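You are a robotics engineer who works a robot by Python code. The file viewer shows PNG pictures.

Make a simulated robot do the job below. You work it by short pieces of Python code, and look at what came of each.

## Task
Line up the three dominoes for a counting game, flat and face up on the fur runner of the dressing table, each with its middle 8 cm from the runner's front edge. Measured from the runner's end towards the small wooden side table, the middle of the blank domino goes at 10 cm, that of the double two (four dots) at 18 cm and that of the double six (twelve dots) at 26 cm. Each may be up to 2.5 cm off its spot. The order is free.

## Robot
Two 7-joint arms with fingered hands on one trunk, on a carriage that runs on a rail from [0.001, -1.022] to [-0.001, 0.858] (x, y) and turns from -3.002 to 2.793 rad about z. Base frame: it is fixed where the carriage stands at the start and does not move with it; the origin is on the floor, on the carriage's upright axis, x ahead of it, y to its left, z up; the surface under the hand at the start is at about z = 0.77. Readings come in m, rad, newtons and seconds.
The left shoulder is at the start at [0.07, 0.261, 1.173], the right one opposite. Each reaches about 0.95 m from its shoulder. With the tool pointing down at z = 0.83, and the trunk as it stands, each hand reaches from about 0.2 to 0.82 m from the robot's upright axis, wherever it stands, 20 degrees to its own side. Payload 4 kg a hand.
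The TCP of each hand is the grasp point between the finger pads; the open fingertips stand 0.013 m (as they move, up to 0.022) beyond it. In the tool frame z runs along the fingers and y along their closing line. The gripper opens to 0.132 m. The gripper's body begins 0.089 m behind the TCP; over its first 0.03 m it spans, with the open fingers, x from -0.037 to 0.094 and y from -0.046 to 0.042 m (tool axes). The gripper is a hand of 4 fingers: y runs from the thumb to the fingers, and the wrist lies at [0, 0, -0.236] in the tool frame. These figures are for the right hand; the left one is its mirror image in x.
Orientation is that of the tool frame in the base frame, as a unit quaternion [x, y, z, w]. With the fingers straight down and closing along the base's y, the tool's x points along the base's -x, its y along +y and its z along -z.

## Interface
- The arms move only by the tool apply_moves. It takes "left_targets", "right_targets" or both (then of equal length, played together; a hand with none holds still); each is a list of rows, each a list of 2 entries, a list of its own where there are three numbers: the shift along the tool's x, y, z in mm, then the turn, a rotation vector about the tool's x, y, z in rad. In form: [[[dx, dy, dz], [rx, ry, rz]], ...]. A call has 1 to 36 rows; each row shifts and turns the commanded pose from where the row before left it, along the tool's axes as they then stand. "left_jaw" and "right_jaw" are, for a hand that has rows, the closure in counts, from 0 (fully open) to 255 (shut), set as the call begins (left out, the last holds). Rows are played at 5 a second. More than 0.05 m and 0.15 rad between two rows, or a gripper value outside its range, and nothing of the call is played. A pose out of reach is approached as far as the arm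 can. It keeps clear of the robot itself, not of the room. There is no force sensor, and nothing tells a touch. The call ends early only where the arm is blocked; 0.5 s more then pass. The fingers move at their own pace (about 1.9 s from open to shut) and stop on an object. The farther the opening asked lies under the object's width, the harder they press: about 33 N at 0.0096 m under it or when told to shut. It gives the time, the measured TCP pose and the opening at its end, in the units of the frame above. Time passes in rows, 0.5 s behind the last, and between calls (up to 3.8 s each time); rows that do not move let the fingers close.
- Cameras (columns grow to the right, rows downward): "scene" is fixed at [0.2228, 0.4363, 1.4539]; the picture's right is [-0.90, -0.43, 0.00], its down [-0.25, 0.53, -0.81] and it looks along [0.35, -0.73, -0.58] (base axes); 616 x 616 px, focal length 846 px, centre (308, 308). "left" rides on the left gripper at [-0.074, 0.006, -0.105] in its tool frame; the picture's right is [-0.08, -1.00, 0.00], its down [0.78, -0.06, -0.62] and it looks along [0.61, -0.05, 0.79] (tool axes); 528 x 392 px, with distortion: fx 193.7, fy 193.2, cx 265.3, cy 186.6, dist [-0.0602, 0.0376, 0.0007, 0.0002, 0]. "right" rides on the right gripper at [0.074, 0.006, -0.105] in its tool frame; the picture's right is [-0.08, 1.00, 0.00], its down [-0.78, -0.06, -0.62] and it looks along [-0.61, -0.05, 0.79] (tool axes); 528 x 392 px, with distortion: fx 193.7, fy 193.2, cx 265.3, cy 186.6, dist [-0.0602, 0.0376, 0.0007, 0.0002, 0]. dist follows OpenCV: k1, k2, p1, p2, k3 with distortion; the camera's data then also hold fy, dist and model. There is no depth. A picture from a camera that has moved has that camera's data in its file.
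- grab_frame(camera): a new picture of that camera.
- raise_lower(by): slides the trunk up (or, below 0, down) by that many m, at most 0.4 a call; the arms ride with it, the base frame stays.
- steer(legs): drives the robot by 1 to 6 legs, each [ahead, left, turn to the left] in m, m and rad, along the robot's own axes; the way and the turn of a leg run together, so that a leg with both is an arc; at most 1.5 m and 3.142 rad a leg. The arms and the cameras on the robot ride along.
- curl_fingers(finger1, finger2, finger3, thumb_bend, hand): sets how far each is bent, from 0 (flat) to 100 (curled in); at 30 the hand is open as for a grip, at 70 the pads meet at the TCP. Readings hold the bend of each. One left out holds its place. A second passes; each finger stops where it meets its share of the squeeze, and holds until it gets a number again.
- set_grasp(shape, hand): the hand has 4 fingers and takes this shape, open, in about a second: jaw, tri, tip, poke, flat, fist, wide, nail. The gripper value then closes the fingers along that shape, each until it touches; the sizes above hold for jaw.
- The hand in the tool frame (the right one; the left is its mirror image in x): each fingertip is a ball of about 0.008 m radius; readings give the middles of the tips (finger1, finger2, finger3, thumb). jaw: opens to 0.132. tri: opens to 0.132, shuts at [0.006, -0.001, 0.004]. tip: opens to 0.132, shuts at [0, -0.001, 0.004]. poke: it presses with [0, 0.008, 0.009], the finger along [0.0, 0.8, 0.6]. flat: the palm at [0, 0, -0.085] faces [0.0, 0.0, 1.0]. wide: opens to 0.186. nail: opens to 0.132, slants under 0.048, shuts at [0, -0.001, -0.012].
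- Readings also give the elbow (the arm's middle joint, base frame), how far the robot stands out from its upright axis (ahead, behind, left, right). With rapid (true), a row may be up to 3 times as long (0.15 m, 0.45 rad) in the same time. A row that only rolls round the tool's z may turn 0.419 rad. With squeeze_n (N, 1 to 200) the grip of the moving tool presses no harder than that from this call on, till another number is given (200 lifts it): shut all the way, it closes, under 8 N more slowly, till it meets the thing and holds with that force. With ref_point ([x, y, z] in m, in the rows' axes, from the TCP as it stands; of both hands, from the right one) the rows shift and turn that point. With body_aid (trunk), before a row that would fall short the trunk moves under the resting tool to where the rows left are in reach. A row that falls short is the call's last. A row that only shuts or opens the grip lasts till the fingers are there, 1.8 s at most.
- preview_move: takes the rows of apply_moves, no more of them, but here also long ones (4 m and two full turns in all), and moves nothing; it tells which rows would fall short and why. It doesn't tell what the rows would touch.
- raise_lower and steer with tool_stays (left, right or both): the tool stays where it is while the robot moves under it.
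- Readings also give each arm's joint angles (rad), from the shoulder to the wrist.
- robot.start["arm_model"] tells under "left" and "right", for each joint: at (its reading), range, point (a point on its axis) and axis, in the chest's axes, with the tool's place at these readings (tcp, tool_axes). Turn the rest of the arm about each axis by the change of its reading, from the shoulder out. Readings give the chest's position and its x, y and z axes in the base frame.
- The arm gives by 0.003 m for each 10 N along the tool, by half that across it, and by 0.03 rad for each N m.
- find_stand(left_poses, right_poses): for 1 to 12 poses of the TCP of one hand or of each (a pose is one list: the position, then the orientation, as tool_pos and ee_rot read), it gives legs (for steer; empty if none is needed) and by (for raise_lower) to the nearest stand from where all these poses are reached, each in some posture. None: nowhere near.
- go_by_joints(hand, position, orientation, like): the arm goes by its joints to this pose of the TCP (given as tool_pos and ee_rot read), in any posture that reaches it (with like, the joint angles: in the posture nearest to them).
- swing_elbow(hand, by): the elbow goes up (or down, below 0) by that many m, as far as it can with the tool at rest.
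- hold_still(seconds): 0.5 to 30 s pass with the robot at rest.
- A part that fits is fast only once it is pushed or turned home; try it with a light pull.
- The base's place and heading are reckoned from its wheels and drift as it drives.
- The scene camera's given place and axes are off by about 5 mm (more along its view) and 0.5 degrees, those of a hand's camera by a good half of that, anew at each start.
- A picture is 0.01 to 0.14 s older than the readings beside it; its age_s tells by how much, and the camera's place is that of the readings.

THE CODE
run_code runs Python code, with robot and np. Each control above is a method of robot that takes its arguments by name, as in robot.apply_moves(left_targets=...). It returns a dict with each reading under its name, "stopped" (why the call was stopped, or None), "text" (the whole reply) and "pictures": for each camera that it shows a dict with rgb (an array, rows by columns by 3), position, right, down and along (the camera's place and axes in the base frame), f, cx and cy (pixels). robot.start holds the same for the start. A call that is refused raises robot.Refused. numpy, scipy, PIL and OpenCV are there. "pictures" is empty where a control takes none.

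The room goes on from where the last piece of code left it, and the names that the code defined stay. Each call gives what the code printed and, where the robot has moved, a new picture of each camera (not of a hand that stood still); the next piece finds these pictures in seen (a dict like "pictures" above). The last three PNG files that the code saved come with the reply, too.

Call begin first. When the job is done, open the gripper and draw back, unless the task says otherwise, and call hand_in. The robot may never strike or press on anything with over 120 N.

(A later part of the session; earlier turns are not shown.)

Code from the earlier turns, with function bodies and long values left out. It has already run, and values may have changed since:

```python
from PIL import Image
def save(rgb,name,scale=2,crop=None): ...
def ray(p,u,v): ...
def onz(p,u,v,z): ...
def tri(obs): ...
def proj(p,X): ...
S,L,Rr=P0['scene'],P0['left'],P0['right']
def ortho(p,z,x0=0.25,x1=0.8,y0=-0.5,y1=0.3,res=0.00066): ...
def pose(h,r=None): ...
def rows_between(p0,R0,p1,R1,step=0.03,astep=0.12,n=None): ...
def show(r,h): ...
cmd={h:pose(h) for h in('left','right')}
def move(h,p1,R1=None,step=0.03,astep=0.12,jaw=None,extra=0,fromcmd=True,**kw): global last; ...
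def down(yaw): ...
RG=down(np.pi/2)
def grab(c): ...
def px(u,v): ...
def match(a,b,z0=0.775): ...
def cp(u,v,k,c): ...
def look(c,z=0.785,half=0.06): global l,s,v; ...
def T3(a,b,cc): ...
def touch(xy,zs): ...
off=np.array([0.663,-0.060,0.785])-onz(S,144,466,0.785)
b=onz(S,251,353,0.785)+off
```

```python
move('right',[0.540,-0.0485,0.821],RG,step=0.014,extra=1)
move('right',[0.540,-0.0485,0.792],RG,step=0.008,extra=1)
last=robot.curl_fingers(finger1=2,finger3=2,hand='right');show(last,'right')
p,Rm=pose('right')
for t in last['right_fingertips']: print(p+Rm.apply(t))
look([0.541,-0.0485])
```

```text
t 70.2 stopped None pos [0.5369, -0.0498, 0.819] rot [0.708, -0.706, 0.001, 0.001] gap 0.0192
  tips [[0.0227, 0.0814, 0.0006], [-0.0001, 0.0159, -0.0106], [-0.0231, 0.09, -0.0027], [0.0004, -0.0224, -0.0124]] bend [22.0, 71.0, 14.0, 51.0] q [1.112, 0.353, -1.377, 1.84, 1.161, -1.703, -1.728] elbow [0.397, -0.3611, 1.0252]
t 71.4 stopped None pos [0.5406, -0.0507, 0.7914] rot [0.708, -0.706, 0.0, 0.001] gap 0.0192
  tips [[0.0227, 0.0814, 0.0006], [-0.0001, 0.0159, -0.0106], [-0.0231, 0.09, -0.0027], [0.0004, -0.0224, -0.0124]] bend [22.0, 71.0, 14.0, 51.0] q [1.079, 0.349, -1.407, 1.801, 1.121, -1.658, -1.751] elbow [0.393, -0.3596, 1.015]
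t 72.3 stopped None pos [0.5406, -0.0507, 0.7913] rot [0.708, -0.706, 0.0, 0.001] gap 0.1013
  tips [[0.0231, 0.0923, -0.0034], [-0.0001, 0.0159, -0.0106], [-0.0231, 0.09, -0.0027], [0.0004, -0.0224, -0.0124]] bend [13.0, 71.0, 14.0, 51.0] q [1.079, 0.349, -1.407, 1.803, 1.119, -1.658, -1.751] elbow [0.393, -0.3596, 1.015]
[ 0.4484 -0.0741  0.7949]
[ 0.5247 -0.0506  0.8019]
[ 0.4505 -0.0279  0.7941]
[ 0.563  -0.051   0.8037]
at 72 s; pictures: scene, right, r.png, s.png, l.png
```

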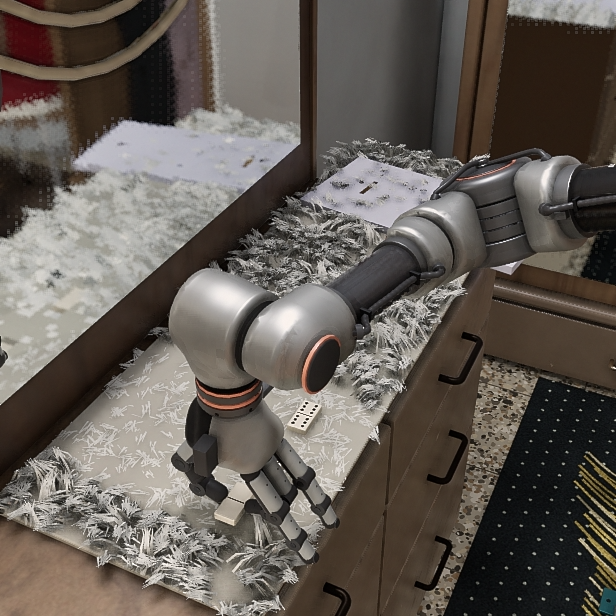

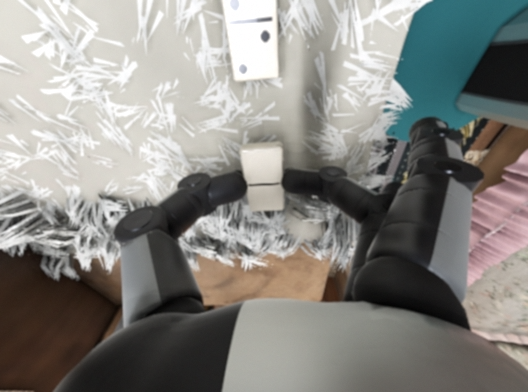

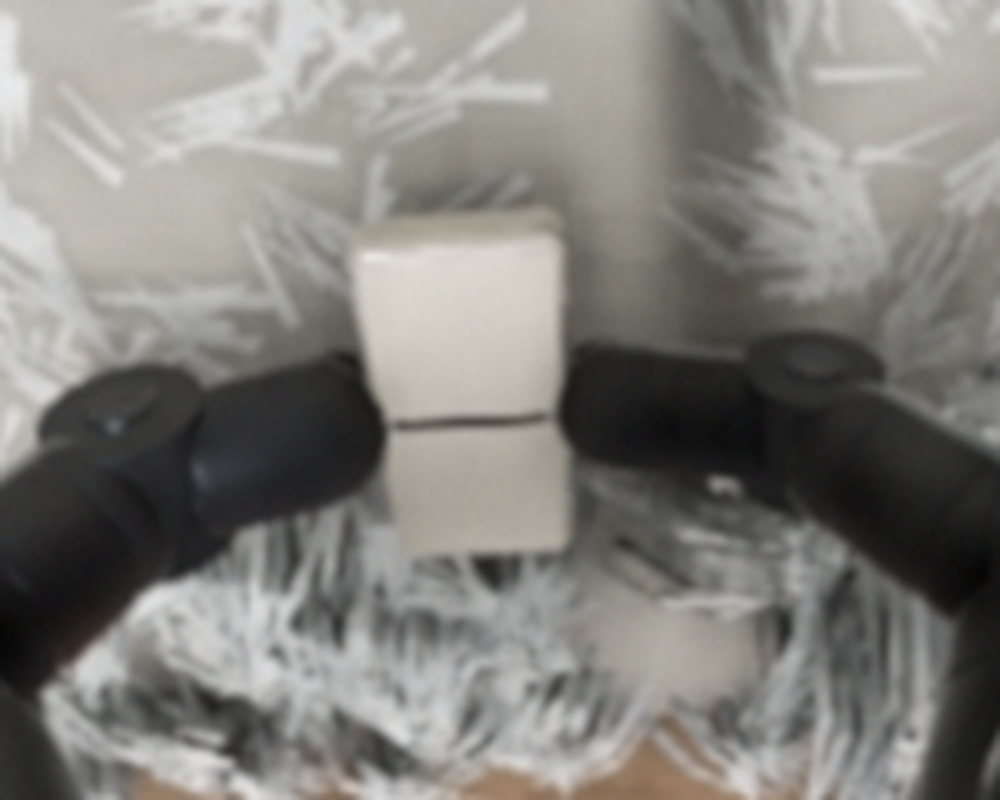

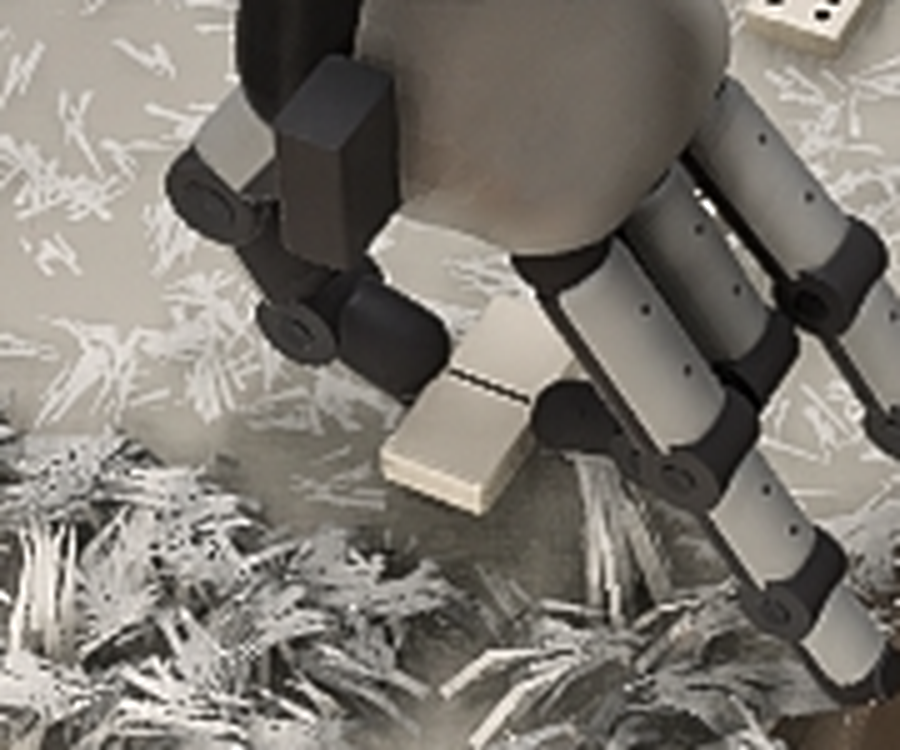

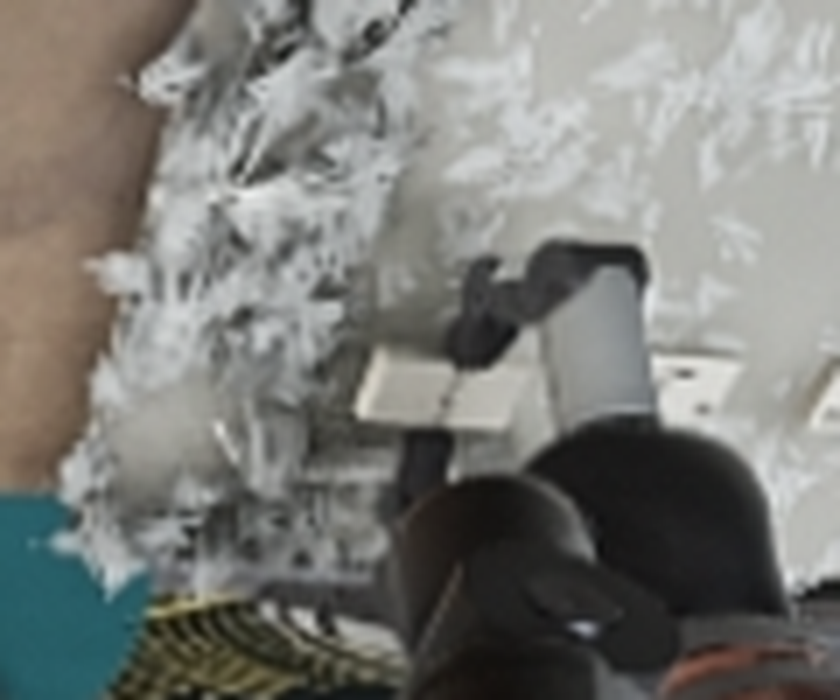

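```python
move('right',[0.5395,-0.048,0.778],step=0.005,extra=1)
move('right',[0.5395,-0.048,0.774],step=0.002,extra=1)
move('right',cmd['right'][0],jaw=185,extra=5)
tp=np.array(last['right_fingertips'])
if tp[1,1]-tp[3,1]>0.048:
    move('right',[0.5395,-0.048,0.798],step=0.008)
    move('right',[0.5395,-0.048,0.85],step=0.02,extra=1)
look([0.541,-0.0485])
```

```text
t 73.3 stopped None pos [0.5398, -0.0496, 0.7781] rot [0.709, -0.705, 0.0, 0.001] gap 0.1027
  tips [[0.0231, 0.0936, -0.0046], [-0.0001, 0.0159, -0.0106], [-0.0231, 0.09, -0.0027], [0.0004, -0.0224, -0.0124]] bend [11.0, 71.0, 14.0, 51.0] q [1.063, 0.344, -1.421, 1.782, 1.098, -1.635, -1.761] elbow [0.3889, -0.3571, 1.0082]
t 74.2 stopped None pos [0.5401, -0.0489, 0.7748] rot [0.708, -0.706, 0.001, 0.0] gap 0.1027
  tips [[0.0231, 0.0936, -0.0046], [-0.0001, 0.0159, -0.0106], [-0.0231, 0.09, -0.0027], [0.0004, -0.0224, -0.0124]] bend [11.0, 71.0, 14.0, 51.0] q [1.058, 0.344, -1.424, 1.777, 1.093, -1.628, -1.763] elbow [0.3872, -0.3564, 1.0058]
t 77.1 stopped None pos [0.5399, -0.0488, 0.7748] rot [0.708, -0.706, 0.001, 0.0] gap 0.0354
  tips [[0.0228, 0.1022, -0.012], [0.0003, 0.026, -0.0113], [-0.0231, 0.0979, -0.0087], [-0.0004, -0.0283, -0.0133]] bend [2.0, 64.0, 4.0, 45.0] q [1.058, 0.344, -1.424, 1.778, 1.093, -1.628, -1.761] elbow [0.3872, -0.3564, 1.0058]
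t 78.4 stopped None pos [0.5388, -0.0485, 0.7965] rot [0.709, -0.705, 0.001, 0.0] gap 0.0362
  tips [[0.0228, 0.1022, -0.012], [0.0003, 0.0263, -0.0105], [-0.0231, 0.0979, -0.0087], [-0.0004, -0.0283, -0.0133]] bend [2.0, 63.0, 5.0, 47.0] q [1.086, 0.347, -1.4, 1.812, 1.127, -1.67, -1.744] elbow [0.3936, -0.3591, 1.0161]
t 79.6 stopped None pos [0.5379, -0.0481, 0.8498] rot [0.708, -0.706, 0.0, -0.001] gap 0.0358
  tips [[0.0228, 0.1022, -0.012], [0.0003, 0.0263, -0.0105], [-0.0226, 0.1021, -0.012], [0.0003, -0.0271, -0.0133]] bend [2.0, 63.0, 1.0, 47.0] q [1.15, 0.354, -1.342, 1.869, 1.211, -1.749, -1.707] elbow [0.3993, -0.3608, 1.0389]
at 80 s; pictures: scene, right, r.png, s.png, l.png
```

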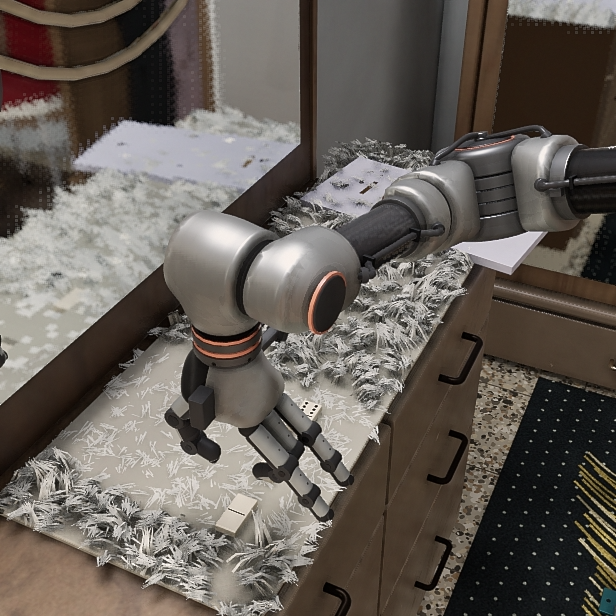

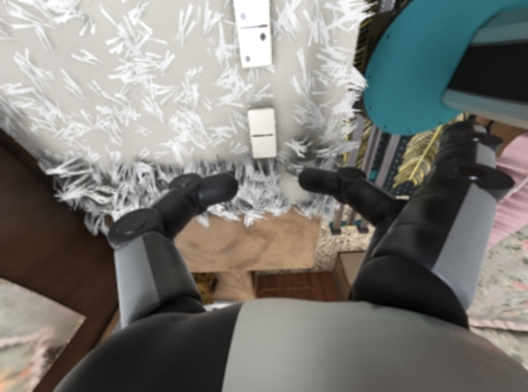

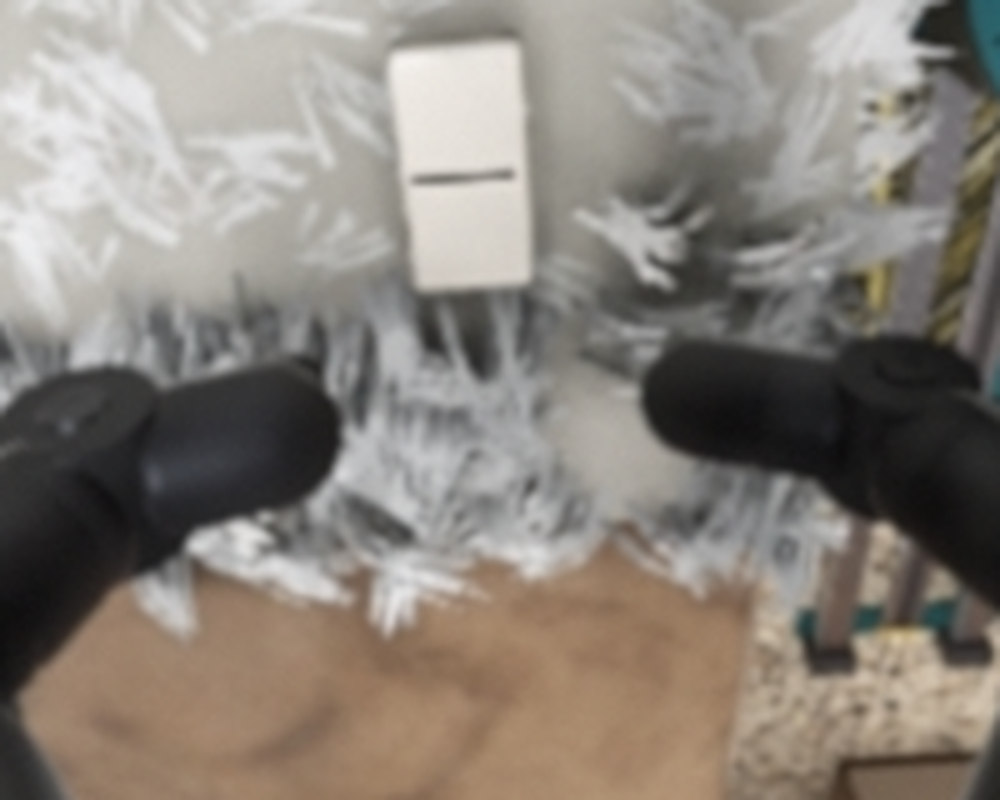

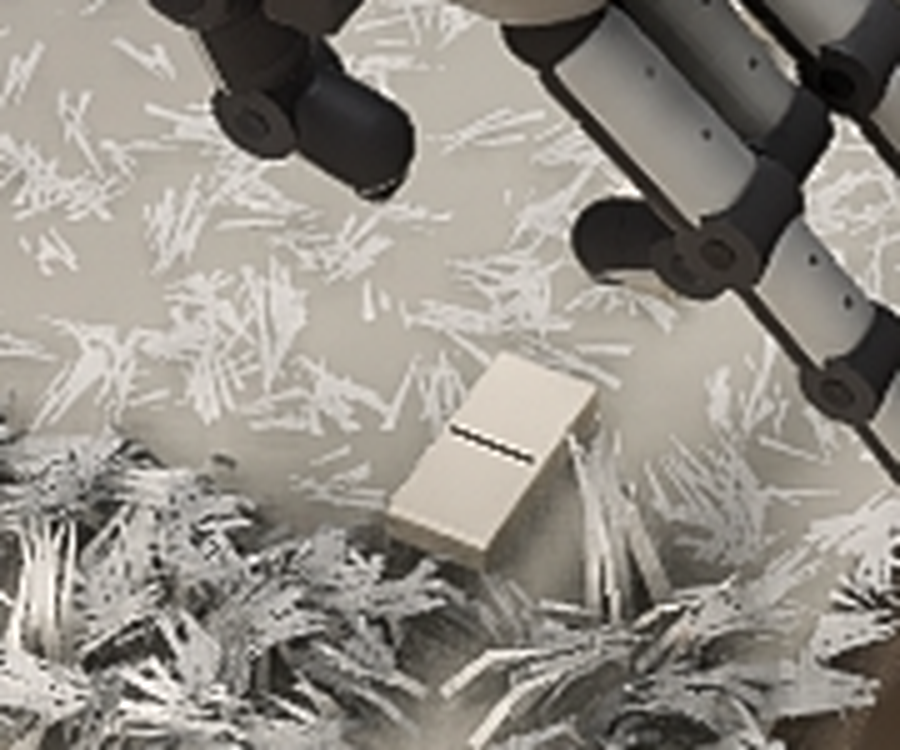

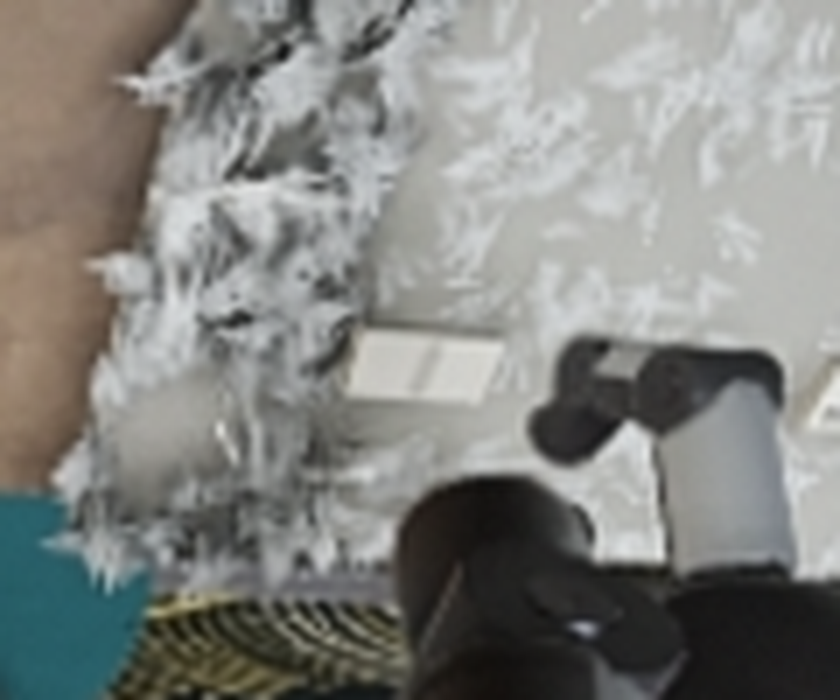

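```python
move('right',[0.5395,-0.06,0.92],step=0.025)
move('right',[0.52,-0.33,0.96],step=0.035,jaw=0,extra=2)
last=robot.hold_still(seconds=2)
s=grab('scene');l=grab('left');v=grab('right')
kw=dict(x0=0.42,x1=0.70,y0=-0.30,y1=0.10,res=0.0004)
Image.fromarray(ortho(s,0.776,**kw)).save('o_s.png')
Image.fromarray(ortho(l,0.776,**kw)).save('o_l.png')
save(s['rgb'],'s.png',3,(0,350,420,616))
```

```text
t 80.6 stopped None pos [0.5373, -0.0603, 0.9195] rot [0.708, -0.706, 0.0, -0.001] gap 0.0358
  tips [[0.0228, 0.1022, -0.012], [0.0003, 0.0263, -0.0105], [-0.0226, 0.1021, -0.012], [0.0003, -0.0271, -0.0133]] bend [2.0, 63.0, 1.0, 47.0] q [1.342, 0.4, -1.358, 1.929, 1.412, -1.756, -1.653] elbow [0.4194, -0.3805, 1.1013]
t 82.8 stopped None pos [0.5191, -0.3319, 0.9582] rot [0.709, -0.705, -0.001, 0.0] gap 0.1321
  tips [[0.0228, 0.1022, -0.012], [0.0007, 0.0742, 0.0063], [-0.0226, 0.1021, -0.012], [-0.0005, -0.0761, 0.0039]] bend [2.0, 30.0, 1.0, 30.0] q [1.325, 1.049, -1.208, 2.135, 1.548, -1.759, -2.084] elbow [0.2776, -0.5678, 1.1356]
at 85 s; pictures: scene, right, o_s.png, o_l.png, s.png
```

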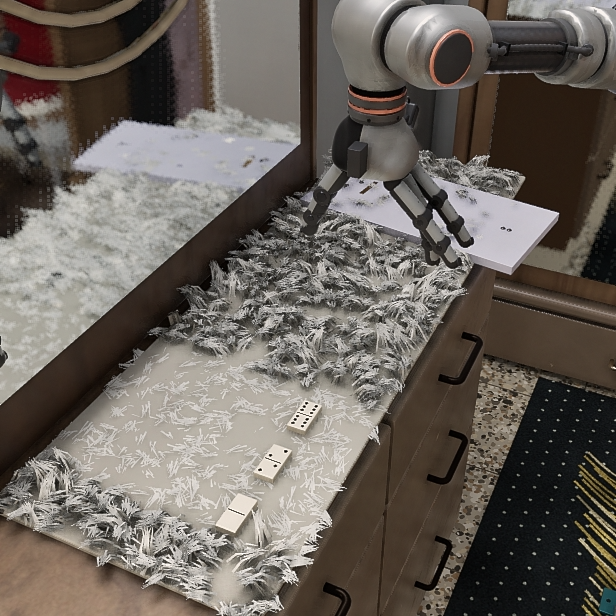

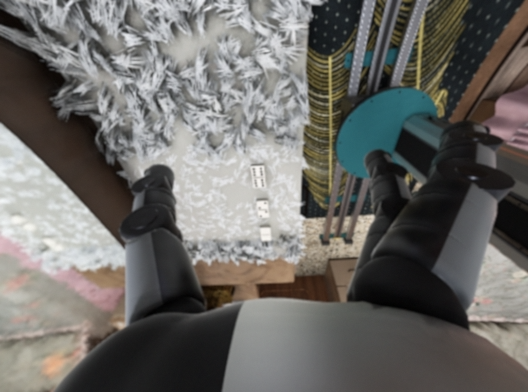

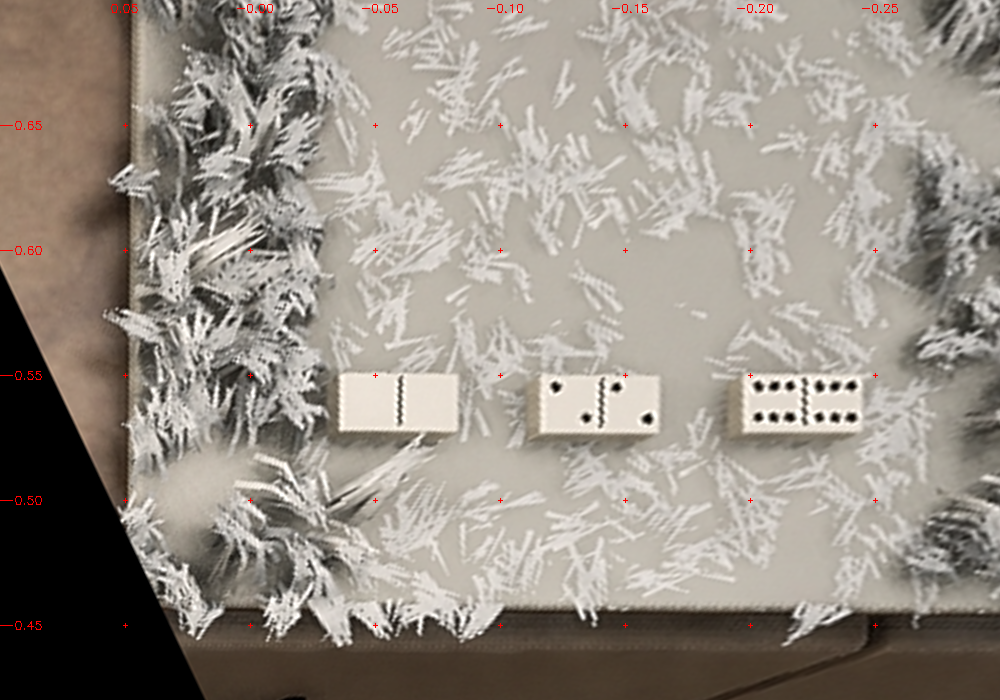

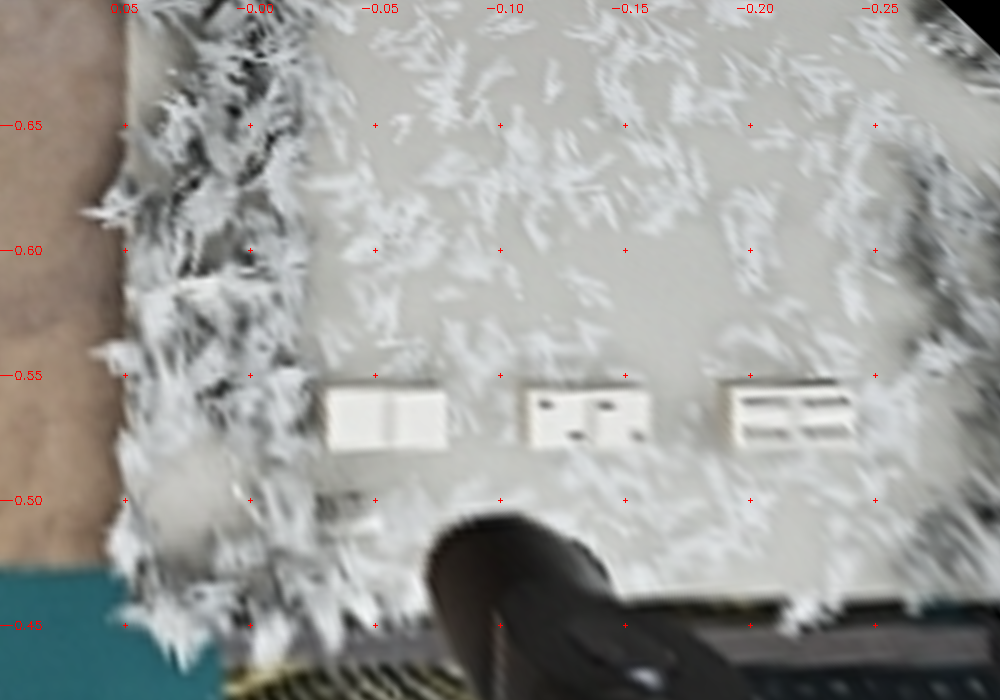

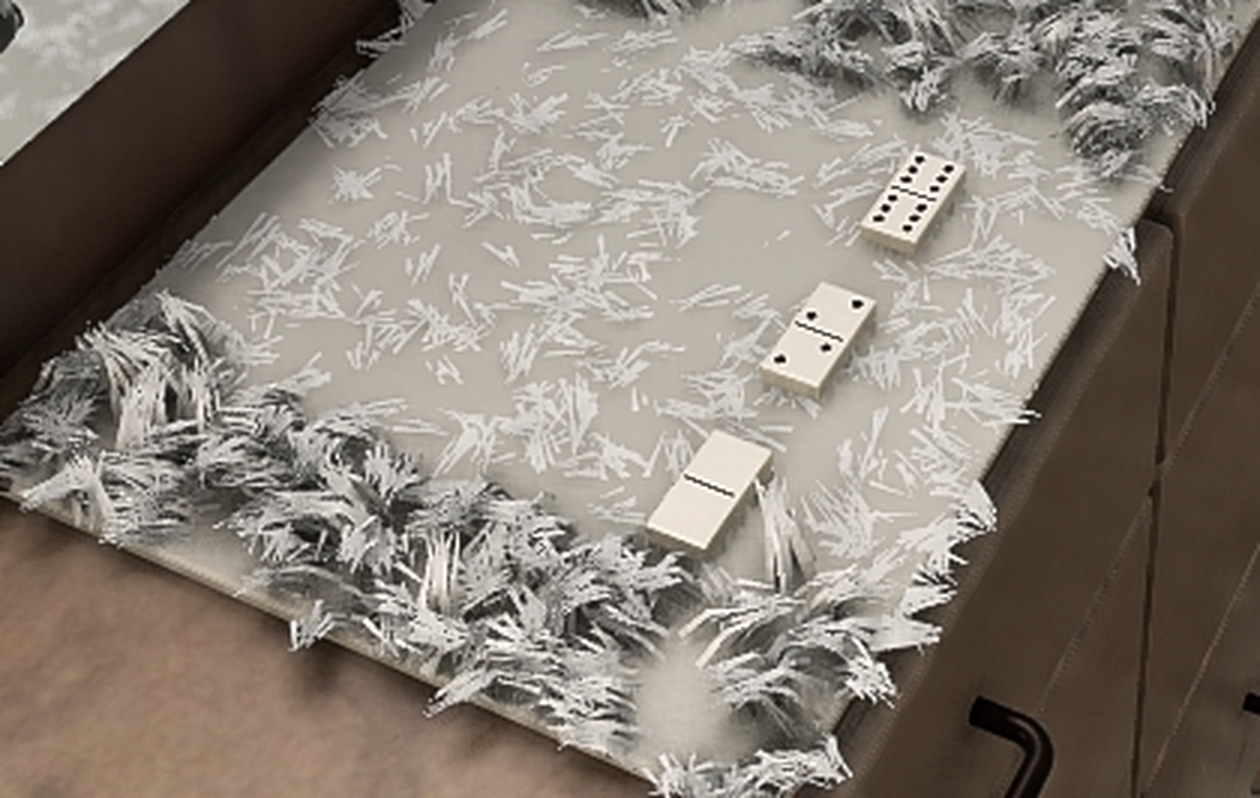

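Request:
hand_in()

```text
Handed in.
```

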